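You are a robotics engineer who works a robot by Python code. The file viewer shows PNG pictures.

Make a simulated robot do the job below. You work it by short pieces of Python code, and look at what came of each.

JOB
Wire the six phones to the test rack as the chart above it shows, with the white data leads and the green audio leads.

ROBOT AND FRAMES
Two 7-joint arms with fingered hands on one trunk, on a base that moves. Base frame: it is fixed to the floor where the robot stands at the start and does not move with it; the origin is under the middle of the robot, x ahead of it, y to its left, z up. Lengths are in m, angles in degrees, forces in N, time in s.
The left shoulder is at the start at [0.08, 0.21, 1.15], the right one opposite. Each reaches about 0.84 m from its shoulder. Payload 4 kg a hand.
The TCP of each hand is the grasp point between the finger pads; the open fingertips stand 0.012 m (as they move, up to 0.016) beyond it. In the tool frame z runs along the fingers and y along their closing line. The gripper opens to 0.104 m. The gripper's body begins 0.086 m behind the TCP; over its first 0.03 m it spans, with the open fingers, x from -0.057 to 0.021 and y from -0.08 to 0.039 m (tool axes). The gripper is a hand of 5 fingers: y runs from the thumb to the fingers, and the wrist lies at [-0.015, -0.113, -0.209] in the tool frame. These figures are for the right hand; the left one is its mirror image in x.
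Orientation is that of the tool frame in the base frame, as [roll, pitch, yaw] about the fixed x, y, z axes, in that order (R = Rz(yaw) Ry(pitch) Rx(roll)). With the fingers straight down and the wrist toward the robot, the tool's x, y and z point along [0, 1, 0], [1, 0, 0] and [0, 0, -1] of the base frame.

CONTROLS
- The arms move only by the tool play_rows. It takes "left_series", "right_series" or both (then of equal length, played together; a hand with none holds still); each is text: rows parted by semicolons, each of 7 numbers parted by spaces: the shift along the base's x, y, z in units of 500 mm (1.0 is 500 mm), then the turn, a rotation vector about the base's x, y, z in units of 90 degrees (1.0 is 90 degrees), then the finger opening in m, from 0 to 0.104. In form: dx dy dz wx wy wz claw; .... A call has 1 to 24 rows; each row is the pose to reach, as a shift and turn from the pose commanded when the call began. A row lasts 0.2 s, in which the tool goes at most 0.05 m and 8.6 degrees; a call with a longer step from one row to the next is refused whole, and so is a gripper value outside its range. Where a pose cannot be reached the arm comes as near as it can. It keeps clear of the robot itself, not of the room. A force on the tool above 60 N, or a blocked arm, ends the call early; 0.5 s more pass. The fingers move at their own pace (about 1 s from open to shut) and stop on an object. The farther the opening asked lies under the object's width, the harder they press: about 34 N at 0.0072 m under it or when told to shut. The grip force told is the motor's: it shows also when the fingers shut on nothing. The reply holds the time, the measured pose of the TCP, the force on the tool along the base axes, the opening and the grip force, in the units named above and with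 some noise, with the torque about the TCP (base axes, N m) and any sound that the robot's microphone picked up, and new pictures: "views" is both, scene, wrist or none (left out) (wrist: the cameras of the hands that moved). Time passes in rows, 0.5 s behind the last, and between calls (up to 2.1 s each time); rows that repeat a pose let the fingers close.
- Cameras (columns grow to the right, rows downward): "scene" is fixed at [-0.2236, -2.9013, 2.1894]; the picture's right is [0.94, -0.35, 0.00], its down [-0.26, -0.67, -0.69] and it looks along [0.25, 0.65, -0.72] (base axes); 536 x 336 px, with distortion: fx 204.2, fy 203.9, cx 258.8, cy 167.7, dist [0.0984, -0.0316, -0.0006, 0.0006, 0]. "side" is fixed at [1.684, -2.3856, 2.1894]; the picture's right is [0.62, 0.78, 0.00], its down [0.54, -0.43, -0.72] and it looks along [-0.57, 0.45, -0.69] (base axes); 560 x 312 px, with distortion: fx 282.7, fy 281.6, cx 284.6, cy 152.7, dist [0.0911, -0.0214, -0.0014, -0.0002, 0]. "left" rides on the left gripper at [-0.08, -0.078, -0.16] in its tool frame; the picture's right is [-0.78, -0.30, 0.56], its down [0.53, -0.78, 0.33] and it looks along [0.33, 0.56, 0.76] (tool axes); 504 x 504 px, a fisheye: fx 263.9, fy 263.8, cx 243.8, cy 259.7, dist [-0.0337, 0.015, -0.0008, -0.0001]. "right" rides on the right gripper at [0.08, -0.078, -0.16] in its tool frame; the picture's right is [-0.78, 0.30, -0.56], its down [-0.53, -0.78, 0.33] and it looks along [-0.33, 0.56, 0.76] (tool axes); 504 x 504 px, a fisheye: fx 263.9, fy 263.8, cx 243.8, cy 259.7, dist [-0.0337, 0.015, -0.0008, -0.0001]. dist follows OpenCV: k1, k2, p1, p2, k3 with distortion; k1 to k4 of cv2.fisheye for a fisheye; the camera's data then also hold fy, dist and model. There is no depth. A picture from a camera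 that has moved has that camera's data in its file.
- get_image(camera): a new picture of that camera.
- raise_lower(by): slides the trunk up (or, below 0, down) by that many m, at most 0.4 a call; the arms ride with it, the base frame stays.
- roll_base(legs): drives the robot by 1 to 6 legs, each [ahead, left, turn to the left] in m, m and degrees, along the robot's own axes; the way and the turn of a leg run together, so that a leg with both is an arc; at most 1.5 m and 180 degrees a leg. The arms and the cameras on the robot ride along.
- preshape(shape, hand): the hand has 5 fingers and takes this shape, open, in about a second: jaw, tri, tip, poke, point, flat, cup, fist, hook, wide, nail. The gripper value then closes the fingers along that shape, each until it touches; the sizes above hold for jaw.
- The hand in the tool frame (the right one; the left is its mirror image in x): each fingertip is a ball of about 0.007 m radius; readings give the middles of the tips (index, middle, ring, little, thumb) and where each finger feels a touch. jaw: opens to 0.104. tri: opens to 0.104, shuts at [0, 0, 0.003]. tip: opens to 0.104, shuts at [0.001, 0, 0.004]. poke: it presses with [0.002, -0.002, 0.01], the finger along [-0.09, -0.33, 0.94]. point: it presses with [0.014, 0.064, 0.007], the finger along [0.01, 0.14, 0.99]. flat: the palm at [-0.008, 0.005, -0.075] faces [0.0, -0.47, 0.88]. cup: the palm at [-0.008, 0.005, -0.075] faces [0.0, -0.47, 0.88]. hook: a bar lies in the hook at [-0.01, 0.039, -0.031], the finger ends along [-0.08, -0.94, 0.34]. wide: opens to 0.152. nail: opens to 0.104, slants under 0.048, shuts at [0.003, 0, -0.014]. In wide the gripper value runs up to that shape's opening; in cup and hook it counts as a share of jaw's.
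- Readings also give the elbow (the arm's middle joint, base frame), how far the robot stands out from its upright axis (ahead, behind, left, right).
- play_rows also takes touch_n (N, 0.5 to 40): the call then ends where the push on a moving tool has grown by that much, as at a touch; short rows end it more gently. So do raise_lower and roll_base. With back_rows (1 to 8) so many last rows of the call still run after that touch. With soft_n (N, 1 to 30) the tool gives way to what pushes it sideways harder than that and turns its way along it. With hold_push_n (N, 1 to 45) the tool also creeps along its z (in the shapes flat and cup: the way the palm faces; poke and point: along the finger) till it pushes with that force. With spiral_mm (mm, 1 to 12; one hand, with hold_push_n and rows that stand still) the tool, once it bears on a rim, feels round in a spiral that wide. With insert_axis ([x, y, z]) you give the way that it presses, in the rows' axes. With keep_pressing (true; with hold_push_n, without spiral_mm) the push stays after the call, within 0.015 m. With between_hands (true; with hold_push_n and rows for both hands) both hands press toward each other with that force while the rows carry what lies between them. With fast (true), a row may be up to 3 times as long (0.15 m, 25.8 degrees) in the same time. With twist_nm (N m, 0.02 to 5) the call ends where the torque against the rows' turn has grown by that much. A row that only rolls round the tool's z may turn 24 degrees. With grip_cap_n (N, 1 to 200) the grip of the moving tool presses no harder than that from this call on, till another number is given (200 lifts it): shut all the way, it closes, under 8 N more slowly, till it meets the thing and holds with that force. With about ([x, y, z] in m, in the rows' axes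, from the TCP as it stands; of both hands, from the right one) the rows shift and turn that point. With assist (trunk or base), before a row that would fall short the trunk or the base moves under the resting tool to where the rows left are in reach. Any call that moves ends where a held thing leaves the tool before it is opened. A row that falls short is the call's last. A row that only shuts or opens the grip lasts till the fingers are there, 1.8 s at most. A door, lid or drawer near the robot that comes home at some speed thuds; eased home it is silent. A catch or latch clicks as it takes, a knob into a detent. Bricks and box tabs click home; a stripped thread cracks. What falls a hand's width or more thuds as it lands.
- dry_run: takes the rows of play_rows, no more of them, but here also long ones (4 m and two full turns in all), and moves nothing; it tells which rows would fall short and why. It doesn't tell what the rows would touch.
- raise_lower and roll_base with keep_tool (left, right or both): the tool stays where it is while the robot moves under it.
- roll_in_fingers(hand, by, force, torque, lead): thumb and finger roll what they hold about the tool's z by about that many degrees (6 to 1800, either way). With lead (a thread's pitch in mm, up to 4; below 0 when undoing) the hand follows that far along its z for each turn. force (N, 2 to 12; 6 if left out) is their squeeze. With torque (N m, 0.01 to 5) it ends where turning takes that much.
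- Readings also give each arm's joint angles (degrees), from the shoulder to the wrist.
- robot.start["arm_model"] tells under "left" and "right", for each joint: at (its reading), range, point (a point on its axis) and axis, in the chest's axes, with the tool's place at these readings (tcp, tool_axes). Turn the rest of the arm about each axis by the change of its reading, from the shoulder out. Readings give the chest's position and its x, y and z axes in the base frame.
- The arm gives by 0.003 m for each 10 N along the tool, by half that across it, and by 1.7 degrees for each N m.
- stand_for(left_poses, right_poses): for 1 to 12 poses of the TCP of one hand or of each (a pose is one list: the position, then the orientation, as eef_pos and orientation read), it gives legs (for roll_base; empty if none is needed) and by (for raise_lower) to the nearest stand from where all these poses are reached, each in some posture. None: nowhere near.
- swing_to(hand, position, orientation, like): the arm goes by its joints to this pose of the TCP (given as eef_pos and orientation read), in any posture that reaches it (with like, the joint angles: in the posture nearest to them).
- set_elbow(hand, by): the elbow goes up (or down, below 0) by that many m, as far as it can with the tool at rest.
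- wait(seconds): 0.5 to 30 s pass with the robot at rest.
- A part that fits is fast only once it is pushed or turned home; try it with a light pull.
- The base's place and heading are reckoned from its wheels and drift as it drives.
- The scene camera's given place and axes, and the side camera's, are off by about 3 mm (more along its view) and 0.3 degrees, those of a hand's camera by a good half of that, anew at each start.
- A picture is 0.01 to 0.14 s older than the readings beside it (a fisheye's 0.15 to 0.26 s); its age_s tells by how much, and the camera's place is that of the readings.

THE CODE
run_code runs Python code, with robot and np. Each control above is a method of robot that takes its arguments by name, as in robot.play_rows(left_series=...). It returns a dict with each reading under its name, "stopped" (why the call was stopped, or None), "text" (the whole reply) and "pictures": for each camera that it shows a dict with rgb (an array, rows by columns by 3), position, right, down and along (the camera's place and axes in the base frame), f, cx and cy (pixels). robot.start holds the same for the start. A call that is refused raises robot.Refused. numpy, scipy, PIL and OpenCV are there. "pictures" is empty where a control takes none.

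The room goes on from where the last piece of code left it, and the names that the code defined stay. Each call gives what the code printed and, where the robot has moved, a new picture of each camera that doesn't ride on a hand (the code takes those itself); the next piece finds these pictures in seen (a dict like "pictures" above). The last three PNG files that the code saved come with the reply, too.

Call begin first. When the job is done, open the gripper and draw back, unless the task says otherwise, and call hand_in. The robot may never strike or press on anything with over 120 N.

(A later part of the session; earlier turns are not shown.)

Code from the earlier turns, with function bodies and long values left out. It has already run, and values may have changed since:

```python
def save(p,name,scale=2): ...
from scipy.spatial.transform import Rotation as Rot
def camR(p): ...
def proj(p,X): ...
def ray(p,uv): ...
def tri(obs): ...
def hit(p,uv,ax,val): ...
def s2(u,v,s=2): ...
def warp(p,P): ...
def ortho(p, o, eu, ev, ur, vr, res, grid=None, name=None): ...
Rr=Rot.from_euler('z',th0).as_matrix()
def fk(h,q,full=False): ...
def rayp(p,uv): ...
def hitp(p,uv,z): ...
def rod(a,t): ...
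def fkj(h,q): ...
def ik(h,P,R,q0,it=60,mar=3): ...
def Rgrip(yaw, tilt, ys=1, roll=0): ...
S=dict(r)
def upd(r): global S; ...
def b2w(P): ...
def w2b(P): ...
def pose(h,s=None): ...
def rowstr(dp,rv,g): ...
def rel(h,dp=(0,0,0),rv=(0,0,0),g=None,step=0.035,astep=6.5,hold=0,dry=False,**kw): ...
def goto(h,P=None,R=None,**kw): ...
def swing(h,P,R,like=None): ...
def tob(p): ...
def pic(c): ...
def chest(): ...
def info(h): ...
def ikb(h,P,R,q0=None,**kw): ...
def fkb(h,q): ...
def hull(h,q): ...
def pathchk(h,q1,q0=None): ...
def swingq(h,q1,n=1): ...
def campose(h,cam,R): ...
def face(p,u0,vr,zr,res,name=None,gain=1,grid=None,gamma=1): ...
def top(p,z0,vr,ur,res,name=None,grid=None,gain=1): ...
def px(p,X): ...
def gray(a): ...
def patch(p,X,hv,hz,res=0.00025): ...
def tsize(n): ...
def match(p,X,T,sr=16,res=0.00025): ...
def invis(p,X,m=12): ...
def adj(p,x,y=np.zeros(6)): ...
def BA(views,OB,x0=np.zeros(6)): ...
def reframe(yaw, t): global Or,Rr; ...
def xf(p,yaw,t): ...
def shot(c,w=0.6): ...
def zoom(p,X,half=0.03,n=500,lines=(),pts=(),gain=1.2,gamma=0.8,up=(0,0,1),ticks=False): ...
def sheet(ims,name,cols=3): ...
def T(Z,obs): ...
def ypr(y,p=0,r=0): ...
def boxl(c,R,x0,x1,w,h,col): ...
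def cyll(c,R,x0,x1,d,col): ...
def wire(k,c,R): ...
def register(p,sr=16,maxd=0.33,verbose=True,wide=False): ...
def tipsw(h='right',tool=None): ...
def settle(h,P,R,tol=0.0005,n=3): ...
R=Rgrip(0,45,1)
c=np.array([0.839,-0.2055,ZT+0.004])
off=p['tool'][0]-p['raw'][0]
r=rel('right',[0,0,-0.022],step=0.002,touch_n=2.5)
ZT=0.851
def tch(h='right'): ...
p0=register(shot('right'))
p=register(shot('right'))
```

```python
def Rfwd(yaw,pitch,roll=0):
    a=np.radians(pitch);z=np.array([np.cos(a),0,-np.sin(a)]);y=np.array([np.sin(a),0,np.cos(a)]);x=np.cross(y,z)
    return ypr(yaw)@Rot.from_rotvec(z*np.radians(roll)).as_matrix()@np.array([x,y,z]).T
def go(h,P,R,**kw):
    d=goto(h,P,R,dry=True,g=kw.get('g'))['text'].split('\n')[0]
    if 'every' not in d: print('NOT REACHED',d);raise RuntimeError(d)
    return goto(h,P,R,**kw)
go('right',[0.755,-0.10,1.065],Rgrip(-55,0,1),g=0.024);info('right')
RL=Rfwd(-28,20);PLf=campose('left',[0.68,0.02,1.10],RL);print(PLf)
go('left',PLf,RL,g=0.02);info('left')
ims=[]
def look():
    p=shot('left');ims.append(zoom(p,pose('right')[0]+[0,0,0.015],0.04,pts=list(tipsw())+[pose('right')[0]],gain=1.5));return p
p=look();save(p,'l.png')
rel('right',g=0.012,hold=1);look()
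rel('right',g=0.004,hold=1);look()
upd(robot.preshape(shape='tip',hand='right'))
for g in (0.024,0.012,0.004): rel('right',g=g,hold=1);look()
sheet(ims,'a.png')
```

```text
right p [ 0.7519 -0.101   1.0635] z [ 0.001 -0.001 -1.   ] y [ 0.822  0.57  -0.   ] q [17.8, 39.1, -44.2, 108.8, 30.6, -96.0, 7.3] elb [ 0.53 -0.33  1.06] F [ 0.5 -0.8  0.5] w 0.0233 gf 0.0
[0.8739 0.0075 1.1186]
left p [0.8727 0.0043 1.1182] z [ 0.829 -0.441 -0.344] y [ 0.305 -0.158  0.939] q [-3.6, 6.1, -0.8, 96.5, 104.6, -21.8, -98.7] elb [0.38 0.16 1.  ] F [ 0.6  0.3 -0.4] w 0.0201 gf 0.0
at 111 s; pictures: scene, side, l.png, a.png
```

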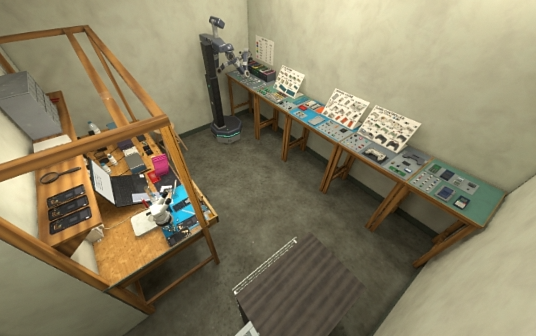

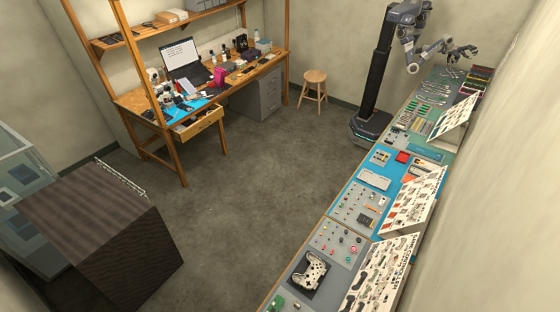

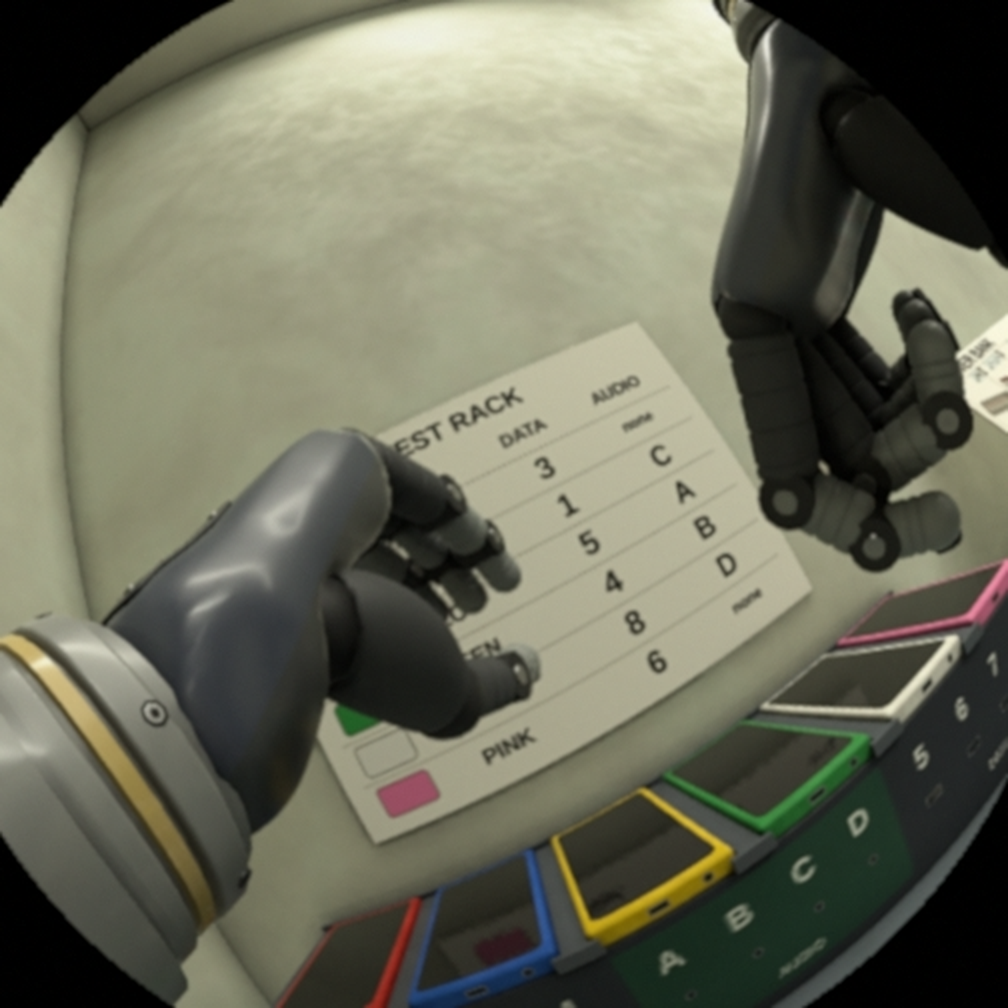

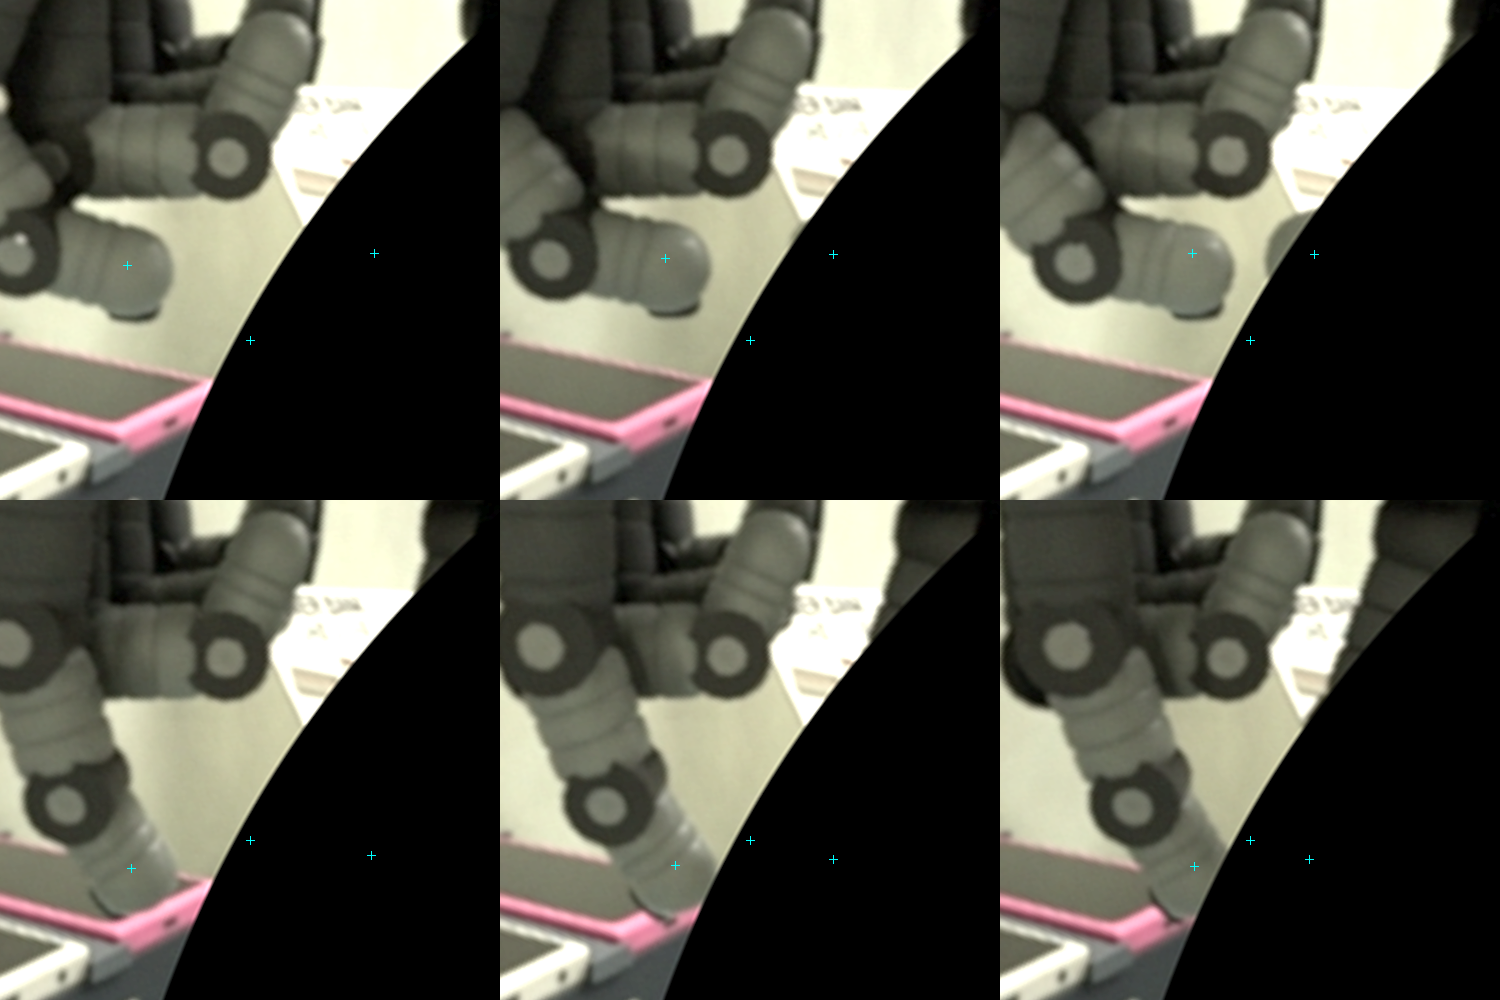

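```python
go('left',[0.80,0.14,1.28],Rfwd(0,20));info('left')
go('right',[0.80,-0.36,1.0],Rgrip(14,0,1),g=0.022)
go('right',[0.80,-0.38,0.93],Rgrip(14,0,1),g=0.022);info('right')
p=register(shot('right'));save(p,'r.png')
top(p,ZT+0.004,(-0.26,-0.42),(0.88,0.76),0.00015,'a.png',0.01)
```

```text
left p [0.7996 0.1427 1.2809] z [ 0.939 -0.003 -0.344] y [ 0.344 -0.003  0.939] q [-4.2, 7.5, 5.9, 133.8, 1.2, -34.2, -1.7] elb [0.39 0.16 1.  ] F [-0.2 -0.6 -0.1] w 0.0201 gf 0.1
right p [ 0.7983 -0.3802  0.9301] z [ 0.001 -0.003 -1.   ] y [-0.241  0.97  -0.003] q [38.1, 57.8, -44.0, 40.6, 69.6, -105.0, -112.3] elb [ 0.54 -0.43  1.13] F [0.1 0.3 0.5] w 0.0208 gf 0.1
register: too few 0
at 117 s; pictures: scene, side, r.png, a.png
```

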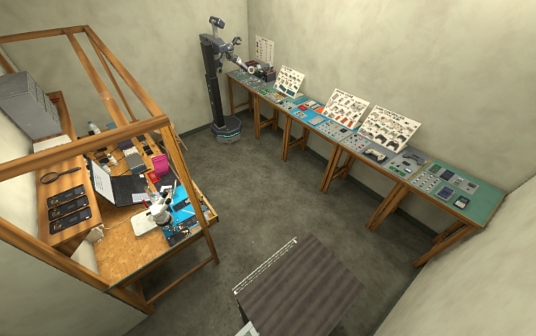

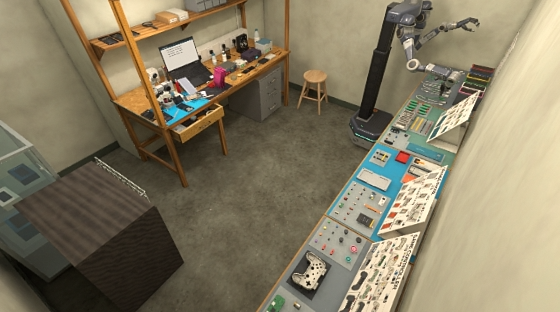

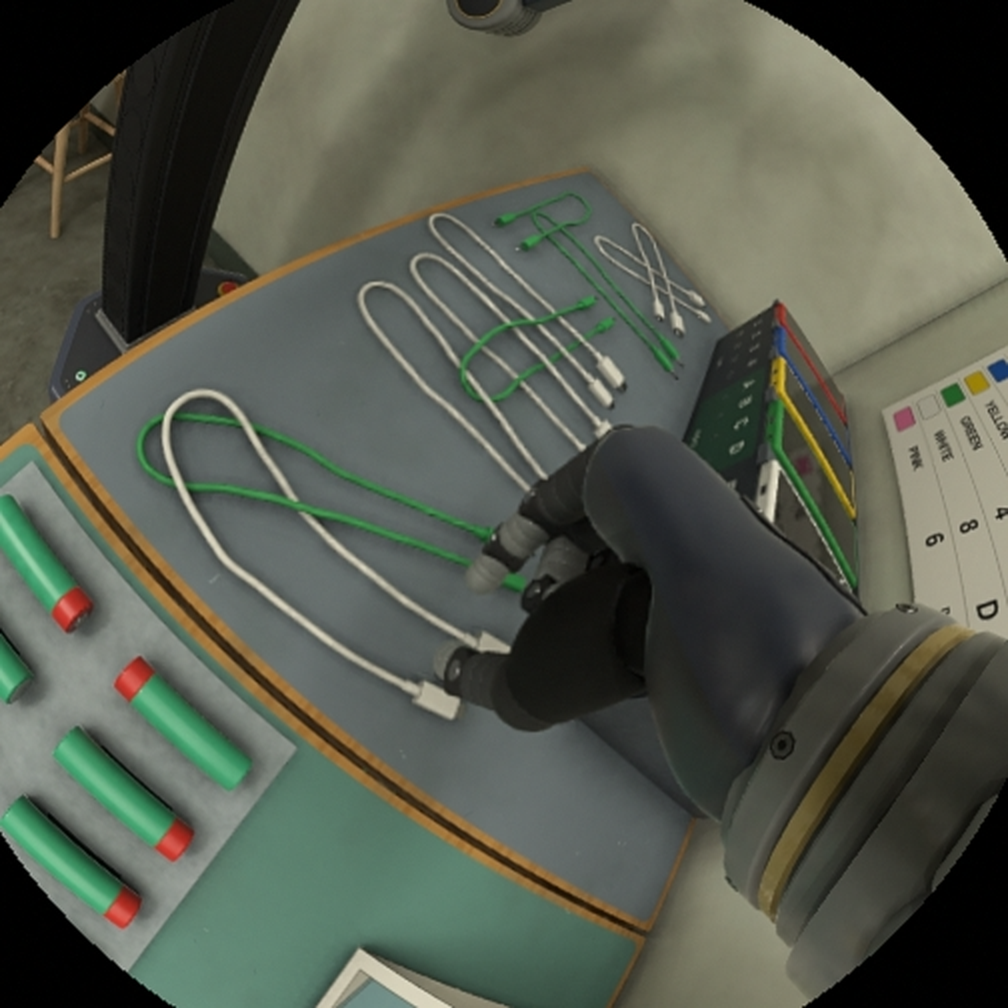

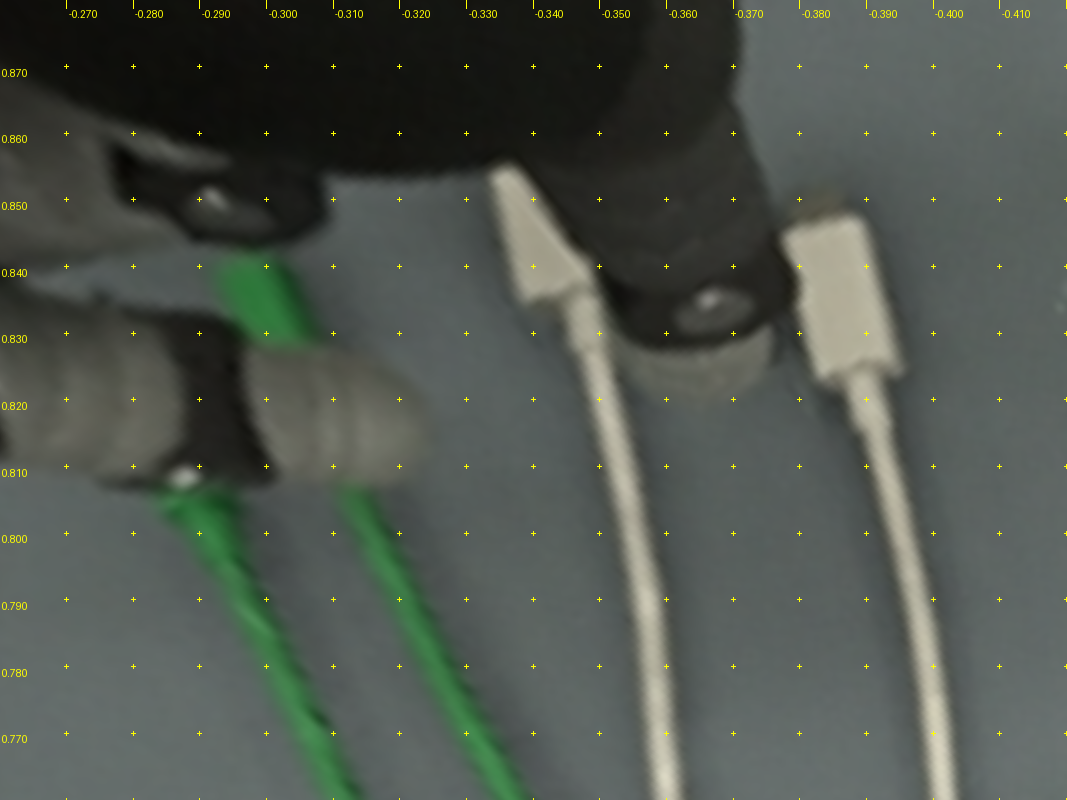

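```python
upd(robot.raise_lower(by=-0.07,keep_tool='right'));info('right');info('left')
R=Rgrip(14,0,1);c=np.array([0.8352,-0.386,ZT+0.00325])
go('right',[c[0],c[1],0.878],R,hold=1);settle('right',np.array([c[0],c[1],0.878]),R)
r=rel('right',[0,0,-0.022],step=0.002,touch_n=3);print(tch());info('right')
p=shot('right');print(S['right_fingertips'])
sheet([zoom(p,c,0.025,n=700,lines=wire('C',c,ypr(14)),pts=tipsw())],'a.png')
```

```text
right p [ 0.7976 -0.3786  0.9299] z [ 0.001 -0.005 -1.   ] y [-0.241  0.97  -0.005] q [39.3, 61.7, -41.7, 47.6, 72.4, -112.2, -104.5] elb [ 0.55 -0.44  1.08] F [-0.2  0.1 -0.4] w 0.0208 gf 0.2
left p [0.8009 0.1415 1.2095] z [ 0.939 -0.001 -0.344] y [ 0.344 -0.006  0.939] q [-5.1, 7.3, 6.8, 133.7, 1.3, -33.8, -2.0] elb [0.39 0.15 0.93] F [0.1 0.1 0. ] w 0.0201 gf 0.1
STOPPED: stopped in row 9 (right hand): the force on the tool changed by as much as was asked; the commanded pose now lies on the row's line, as far along as the tool got
[None, None, None, None, [0.0041, -0.0218, 0.0125]]
right p [ 0.8346 -0.3861  0.8621] z [-0.005 -0.001 -1.   ] y [-0.246  0.969 -0.   ] q [28.9, 67.4, -42.0, 18.5, 69.8, -101.6, -121.3] elb [ 0.59 -0.41  1.1 ] F [-1.8 -0.1  0.3] w 0.0216 gf 0.0
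[[0.0002, 0.0187, 0.0041], [-0.0088, -0.0035, -0.0473], [-0.025, -0.0075, -0.0561], [-0.0371, -0.0079, -0.0621], [0.001, -0.0188, 0.0033]]
at 124 s; pictures: scene, side, a.png
```

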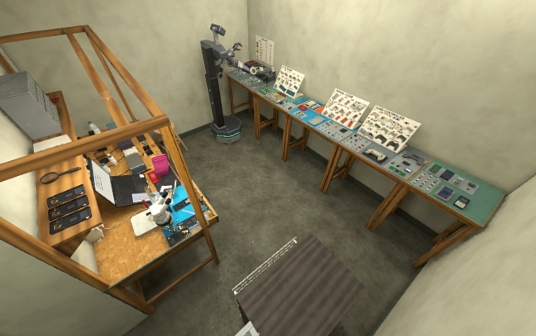

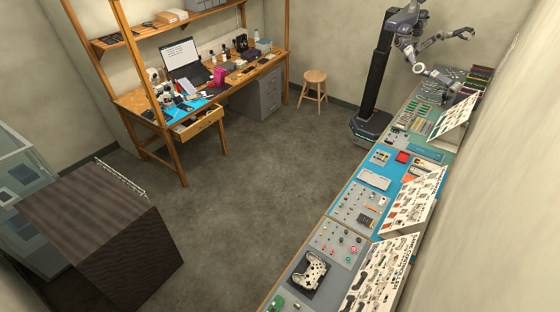

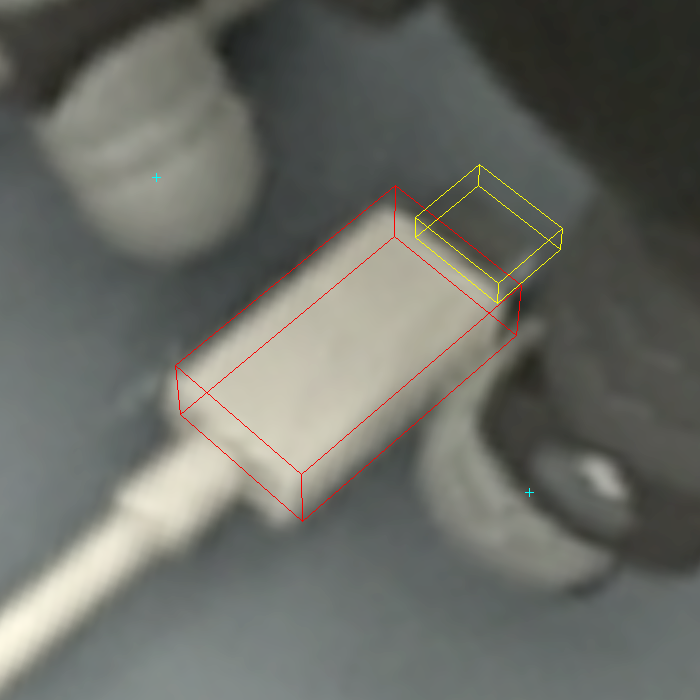

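```python
def st(h='right'):
    print('  p',pose(h)[0],'F',(Rr.T@np.array(S.get(h+'_mean force',S[h+'_contact_force']))).round(1),'w',S[h+'_grip_width'],'gf',S[h+'_grasp_force'],'tips',S[h+'_fingertips'][0],S[h+'_fingertips'][4],'touch',None if not tch(h) else [t for t in tch(h)])
ims=[]
def zl(h='right',half=0.025,n=500):
    p=shot(h,0.5);P,R_=p['tool'];ims.append(zoom(p,P+R_[:,2]*0.005,half,n=n,pts=tipsw(h)));return p
rel('right',hold=4,hold_push_n=4);st();zl()
rel('right',g=0,hold=4,hold_push_n=4,grip_cap_n=5);st();zl()
rel('right',[0,0,0.02],step=0.004,hold=1);st();p=zl()
sheet(ims,'a.png');save(p,'r.png')
```

```text
p [ 0.8346 -0.3859  0.8623] F [ 0.1 -0.1  3.8] w 0.02 gf 0.0 tips [0.0007, 0.0174, 0.0038] [0.001, -0.0188, 0.0033] touch [[0.0032, 0.0201, 0.0132], None, None, None, None]
  p [ 0.8353 -0.3851  0.8634] F [-0.2  1.6  4.5] w 0.0046 gf 4.7 tips [0.0015, 0.0088, 0.0034] [-0.0001, -0.0102, 0.0027] touch [[0.0024, 0.0057, 0.0076], None, None, None, [-0.0004, -0.0062, 0.0073]]
STOPPED: stopped in row 4 (right hand): the held thing left the tool; the commanded pose is now the measured one
  p [ 0.8333 -0.3855  0.869 ] F [ 0.6 -0.1  0.2] w 0.0001 gf 5.1 tips [0.0, 0.005, 0.0038] [0.0001, -0.007, 0.0031] touch None
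at 130 s; pictures: scene, side, a.png, r.png
```

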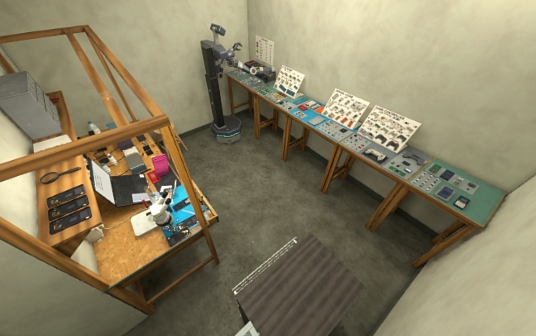

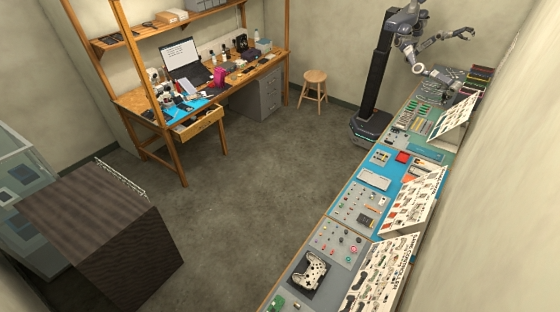

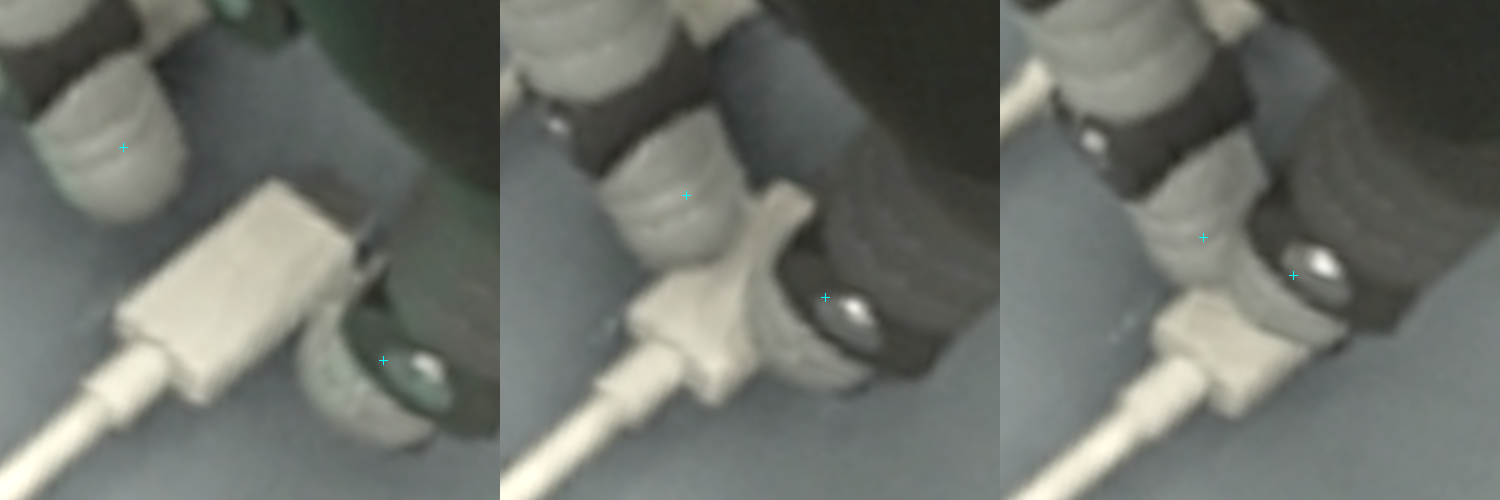

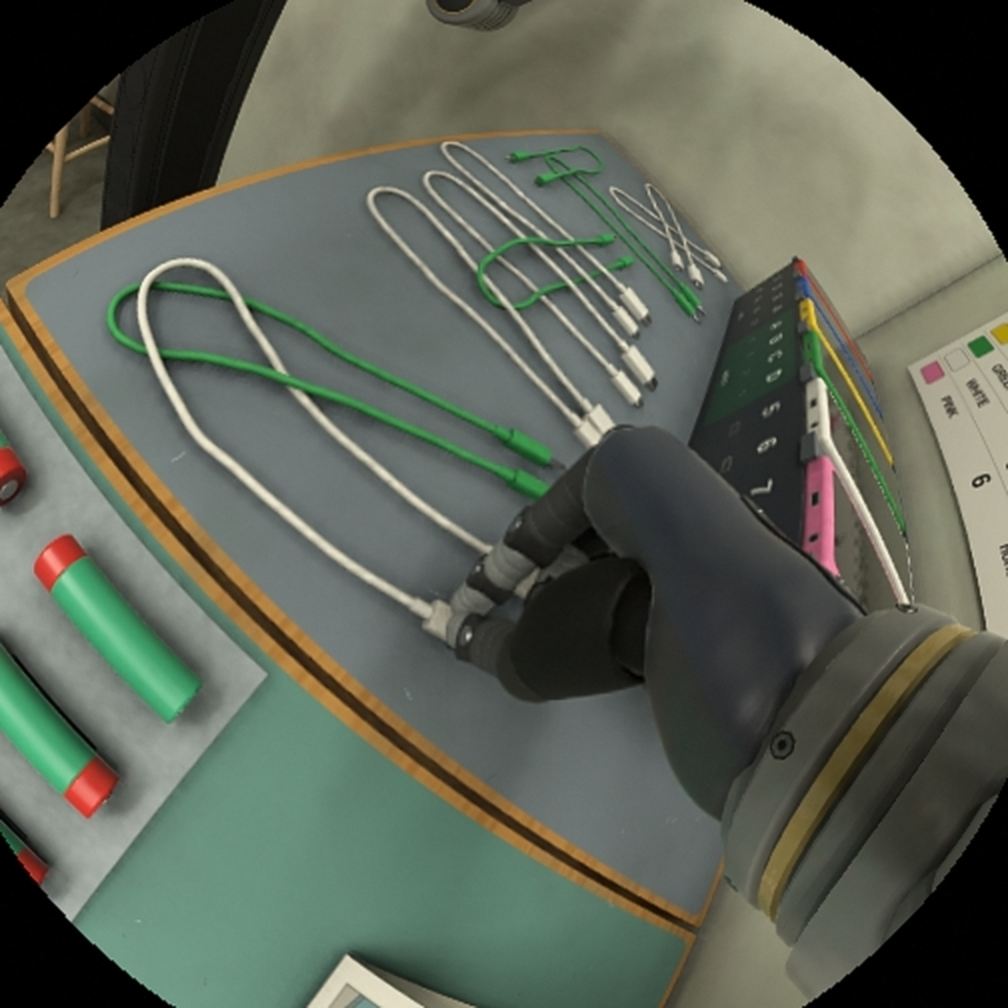

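```python
rel('right',[0,0,0.008],g=0.024,hold=2)
go('right',[c[0],c[1],0.8645],R,hold=1);st()
rel('right',ypr(14)@[0,-0.022,0],step=0.004);st()
rel('right',ypr(14)@[0,0.004,0]);rel('right',[0,0,0.03])
upd(robot.preshape(shape='nail',hand='right'));rel('right',g=0.023,hold=1)
go('right',[0.81,-0.39,0.90],R,hold=1)
p=shot('right');save(p,'r.png')
top(p,ZT+0.004,(-0.31,-0.45),(0.88,0.76),0.00015,'a.png',0.01)
```

```text
p [ 0.8356 -0.3873  0.8645] F [ 0.  -0.2 -0.1] w 0.0232 gf 0.1 tips [0.0002, 0.0192, 0.0046] [0.0002, -0.0196, 0.0032] touch None
  p [ 0.8396 -0.4086  0.865 ] F [-0.6  0.5  0.4] w 0.0233 gf 0.1 tips [0.0002, 0.0192, 0.0046] [0.0002, -0.0196, 0.0032] touch [[0.0012, 0.0139, 0.0097], None, None, None, None]
at 140 s; pictures: scene, side, r.png, a.png
```

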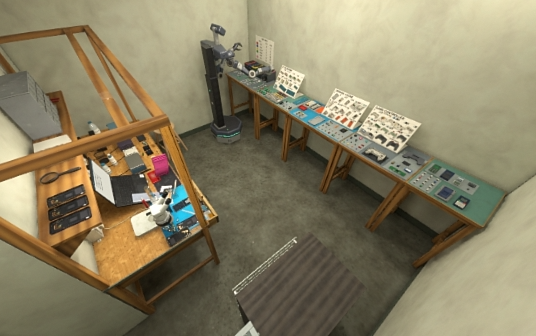

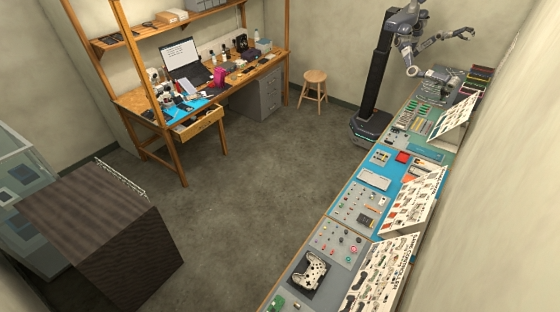

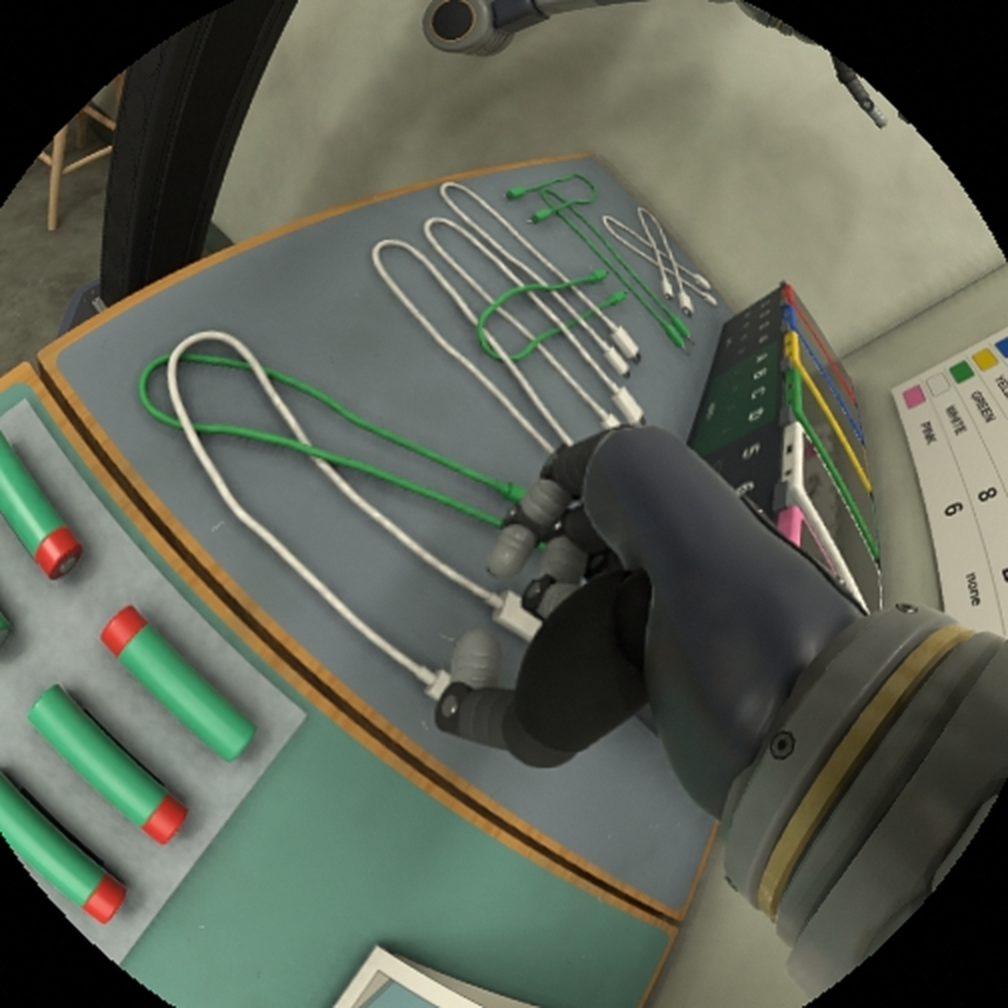

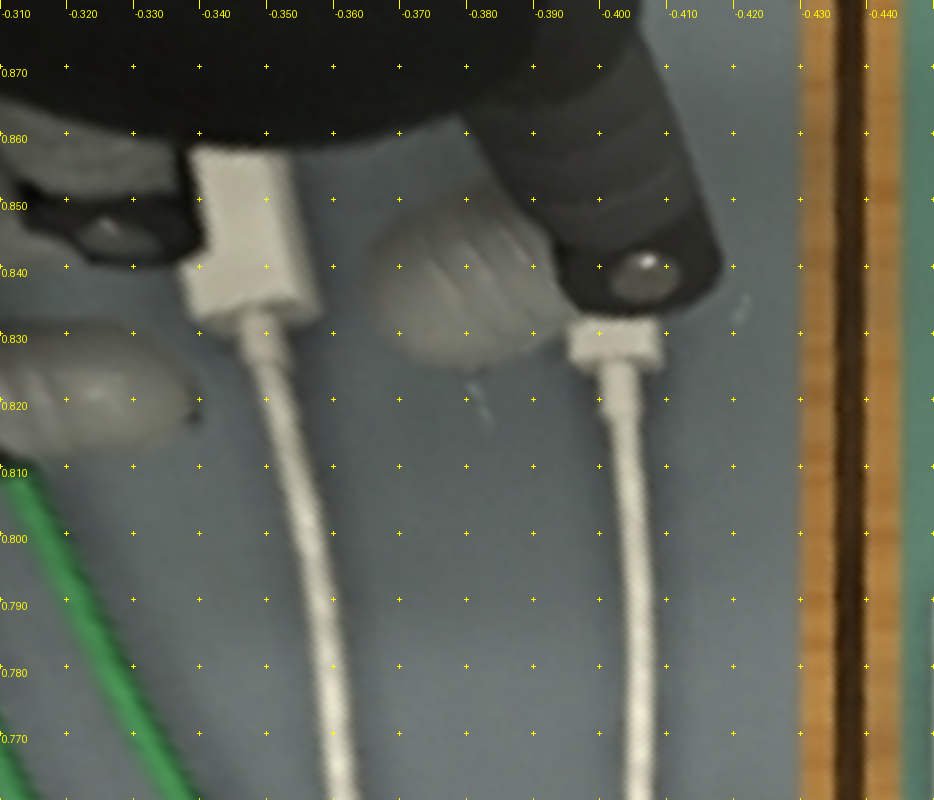

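```python
upd(robot.raise_lower(by=-0.03))
R=Rgrip(3,0,1);c=np.array([0.837,-0.402,ZT+0.00325])
P=np.array([c[0]+0.002,c[1],0.862]);go('right',P,R,hold=1);settle('right',P,R);info('right')
ims=[];p=shot('right');ims.append(zoom(p,c,0.025,lines=wire('C',c,ypr(3)),pts=tipsw()))
print(rel('right',[0,0,-0.022],dry=True)['text'])
r=rel('right',[0,0,-0.022],step=0.002,touch_n=3);st()
p=shot('right');ims.append(zoom(p,c,0.025,lines=wire('C',c,ypr(3)),pts=tipsw()))
sheet(ims,'a.png')
```

```text
right p [ 0.8372 -0.4027  0.8622] z [-0.005 -0.002 -1.   ] y [-0.053  0.999 -0.002] q [34.7, 65.4, -38.7, 28.9, 69.5, -101.8, -108.1] elb [ 0.57 -0.43  1.06] F [ 0.1 -0.1 -0.1] w 0.0235 gf 0.0
every row is in reach
right fingertips at the last pose, as now bent (base frame): [[0.912, -0.139, 0.855], [0.932, -0.156, 0.888], [0.948, -0.154, 0.896], [0.958, -0.151, 0.902], [0.926, -0.174, 0.856]]
STOPPED: stopped in row 11 (right hand): the force on the tool changed by as much as was asked; the commanded pose now lies on the row's line, as far along as the tool got
  p [ 0.8383 -0.4005  0.8431] F [-0.2 -0.   1.9] w 0.0233 gf 0.1 tips [0.0031, 0.0192, -0.0139] [0.0032, -0.0207, -0.0145] touch [[0.0056, 0.014, -0.0066], None, None, None, None]
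at 147 s; pictures: scene, side, a.png
```

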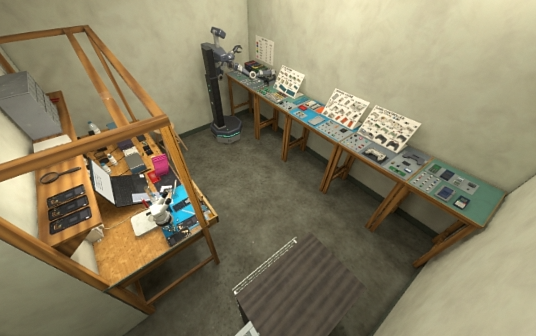

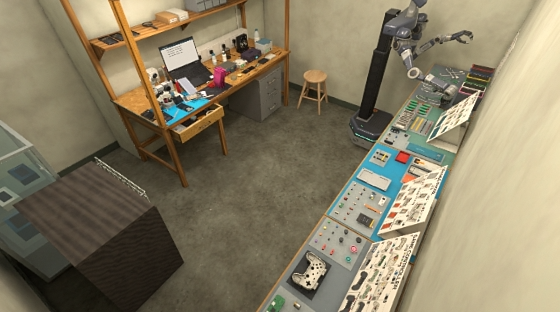

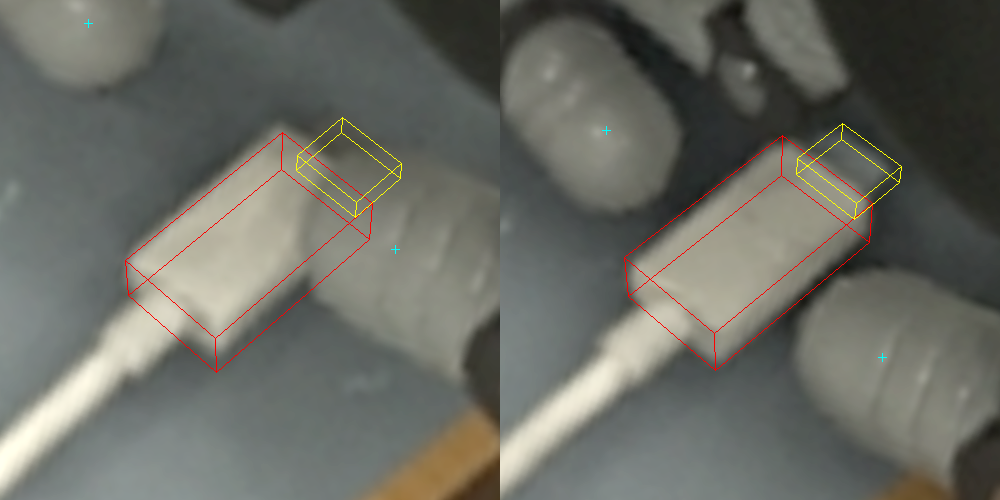

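```python
ims=[]
def zl(h='right',half=0.025,n=500):
    p=shot(h,0.5);P,R_=p['tool'];ims.append(zoom(p,tipsw(h).mean(0)+R_[:,2]*0.003,half,n=n,pts=tipsw(h)));return p
rel('right',hold=3,hold_push_n=3);st();zl()
rel('right',g=0,hold=3,hold_push_n=3,grip_cap_n=5);st();zl()
rel('right',[0,0,0.024],step=0.006,hold=1);st();p=zl()
sheet(ims,'a.png');save(p,'r.png')
```

```text
p [ 0.838  -0.4022  0.8435] F [0.1 0.8 2.8] w 0.0241 gf 0.0 tips [0.0016, 0.0194, -0.014] [0.0032, -0.0207, -0.0145] touch [[0.0064, 0.0146, -0.0068], None, None, None, None]
  p [ 0.8377 -0.4025  0.8434] F [0.1 0.4 2.8] w 0.0084 gf 5.0 tips [0.0035, 0.0098, -0.0139] [0.0023, -0.013, -0.0163] touch [[0.0028, 0.0067, -0.0101], None, None, None, [0.0018, -0.0082, -0.0129]]
  p [ 0.837  -0.4033  0.8668] F [-0.5 -0.8 -0.2] w 0.0078 gf 4.7 tips [0.0036, 0.0089, -0.0137] [0.0015, -0.013, -0.0143] touch [[0.0026, 0.0035, -0.012], None, None, None, [0.0014, -0.0069, -0.0096]]
at 153 s; pictures: scene, side, a.png, r.png
```

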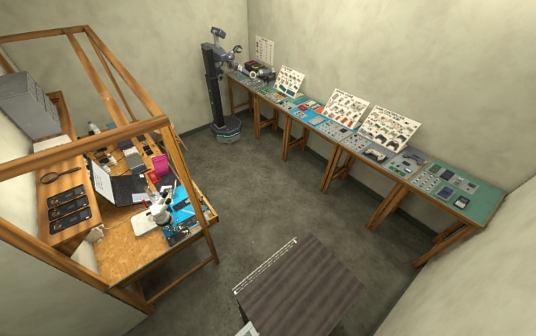

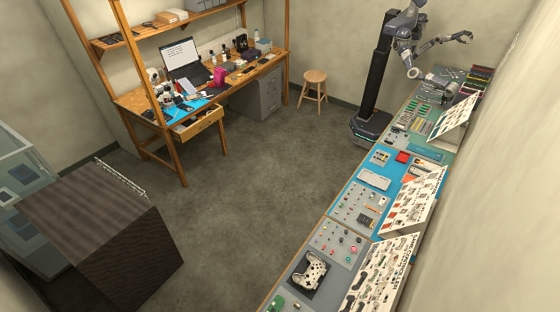

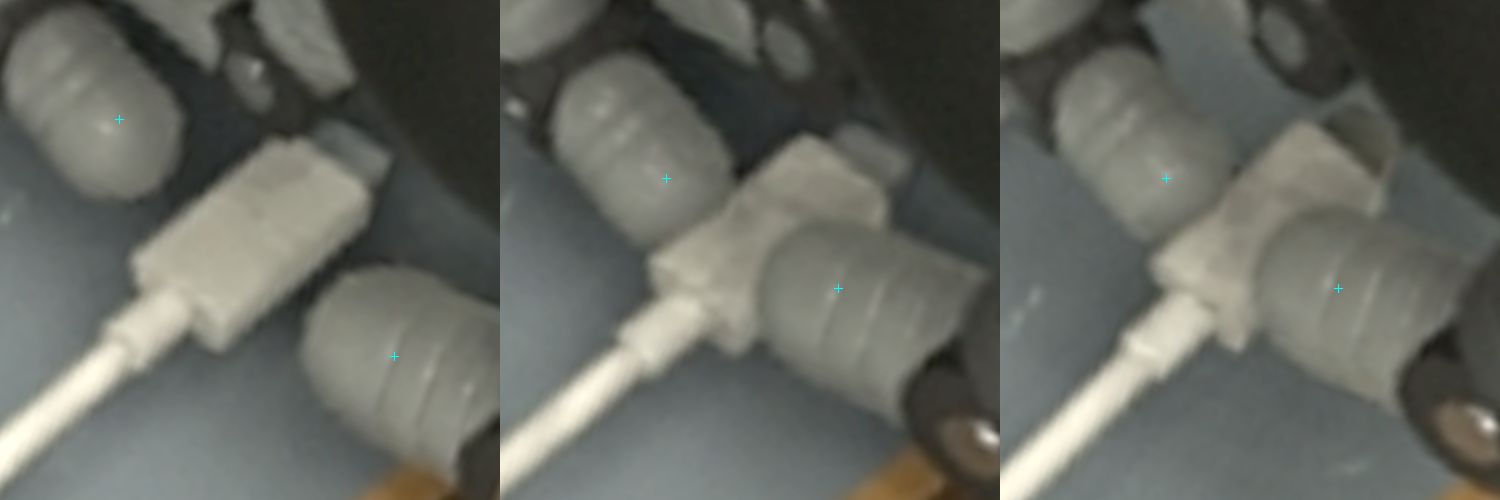

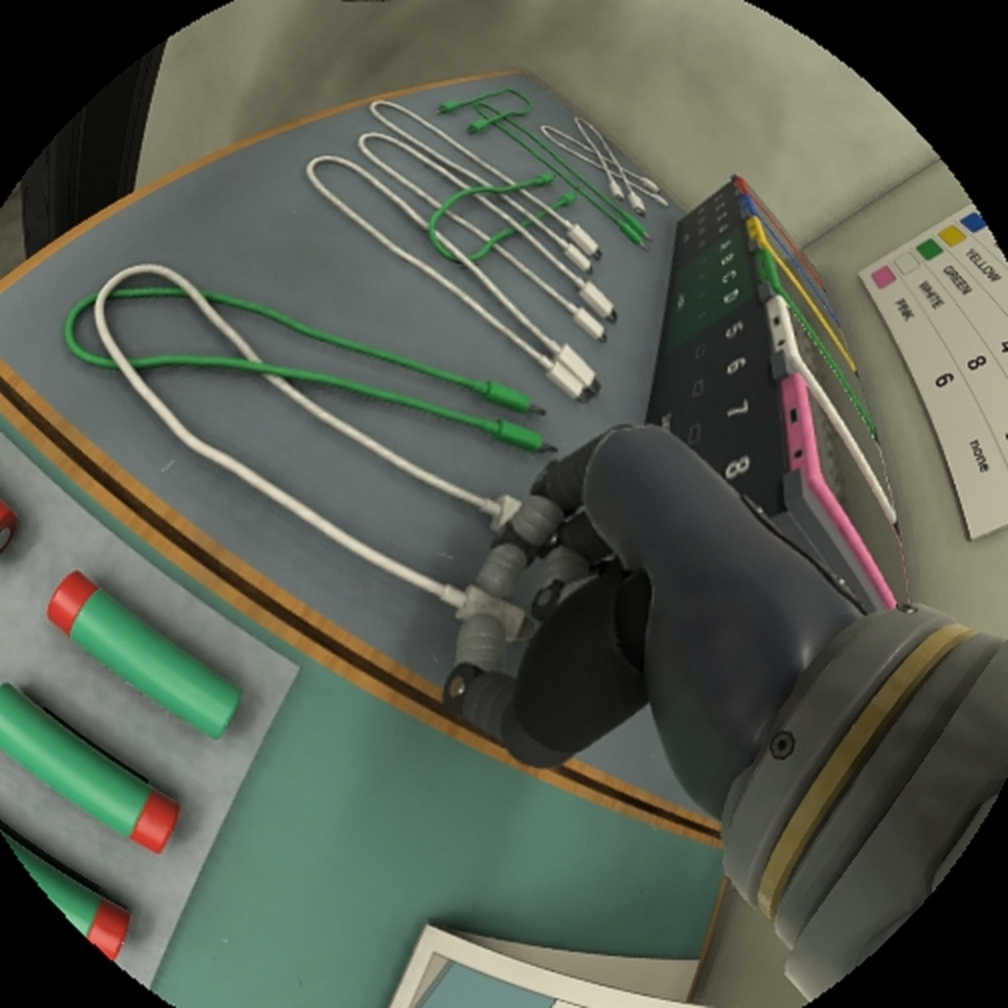

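```python
ims=[]
rel('right',[0,0,-0.012],step=0.004,hold=1);zl()
for f in (8,12,18,25,34):
    r=rel('right',hold=3,grip_cap_n=f);st();zl()
    if r['stopped']: break
sheet(ims,'a.png')
```

```text
p [ 0.8378 -0.4033  0.8539] F [ 0.2  0.2 -0.1] w 0.0057 gf 8.1 tips [0.0047, 0.0076, -0.0138] [0.0029, -0.0134, -0.014] touch [[0.0024, 0.0039, -0.0111], None, None, None, [0.0017, -0.0069, -0.0095]]
  p [ 0.8378 -0.4033  0.854 ] F [ 0.2 -0.2  0.1] w 0.005 gf 12.1 tips [0.0045, 0.0078, -0.0146] [0.003, -0.011, -0.0141] touch [[0.0021, 0.0037, -0.0121], None, None, None, [0.0029, -0.0067, -0.0081]]
  p [ 0.8378 -0.4033  0.854 ] F [-0.3  0.2 -0.3] w 0.0029 gf 18.3 tips [0.004, 0.0085, -0.0136] [0.0036, -0.013, -0.0137] touch [[0.0019, 0.0028, -0.0098], None, None, None, [0.0013, -0.0086, -0.0061]]
  p [ 0.8378 -0.4033  0.854 ] F [-0.2 -0.2 -0.4] w 0.0018 gf 24.7 tips [0.0041, 0.0074, -0.0138] [0.0031, -0.0123, -0.0141] touch [[0.0035, 0.0026, -0.0104], None, None, None, [0.0019, -0.0086, -0.0073]]
  p [ 0.8378 -0.4033  0.8539] F [ 0.4 -0.2  0.1] w 0.0 gf 33.7 tips [0.0037, 0.0085, -0.0142] [0.003, -0.0118, -0.0125] touch [[0.0027, 0.0029, -0.0095], None, None, None, [0.003, -0.0068, -0.0066]]
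at 162 s; pictures: scene, side, a.png
```

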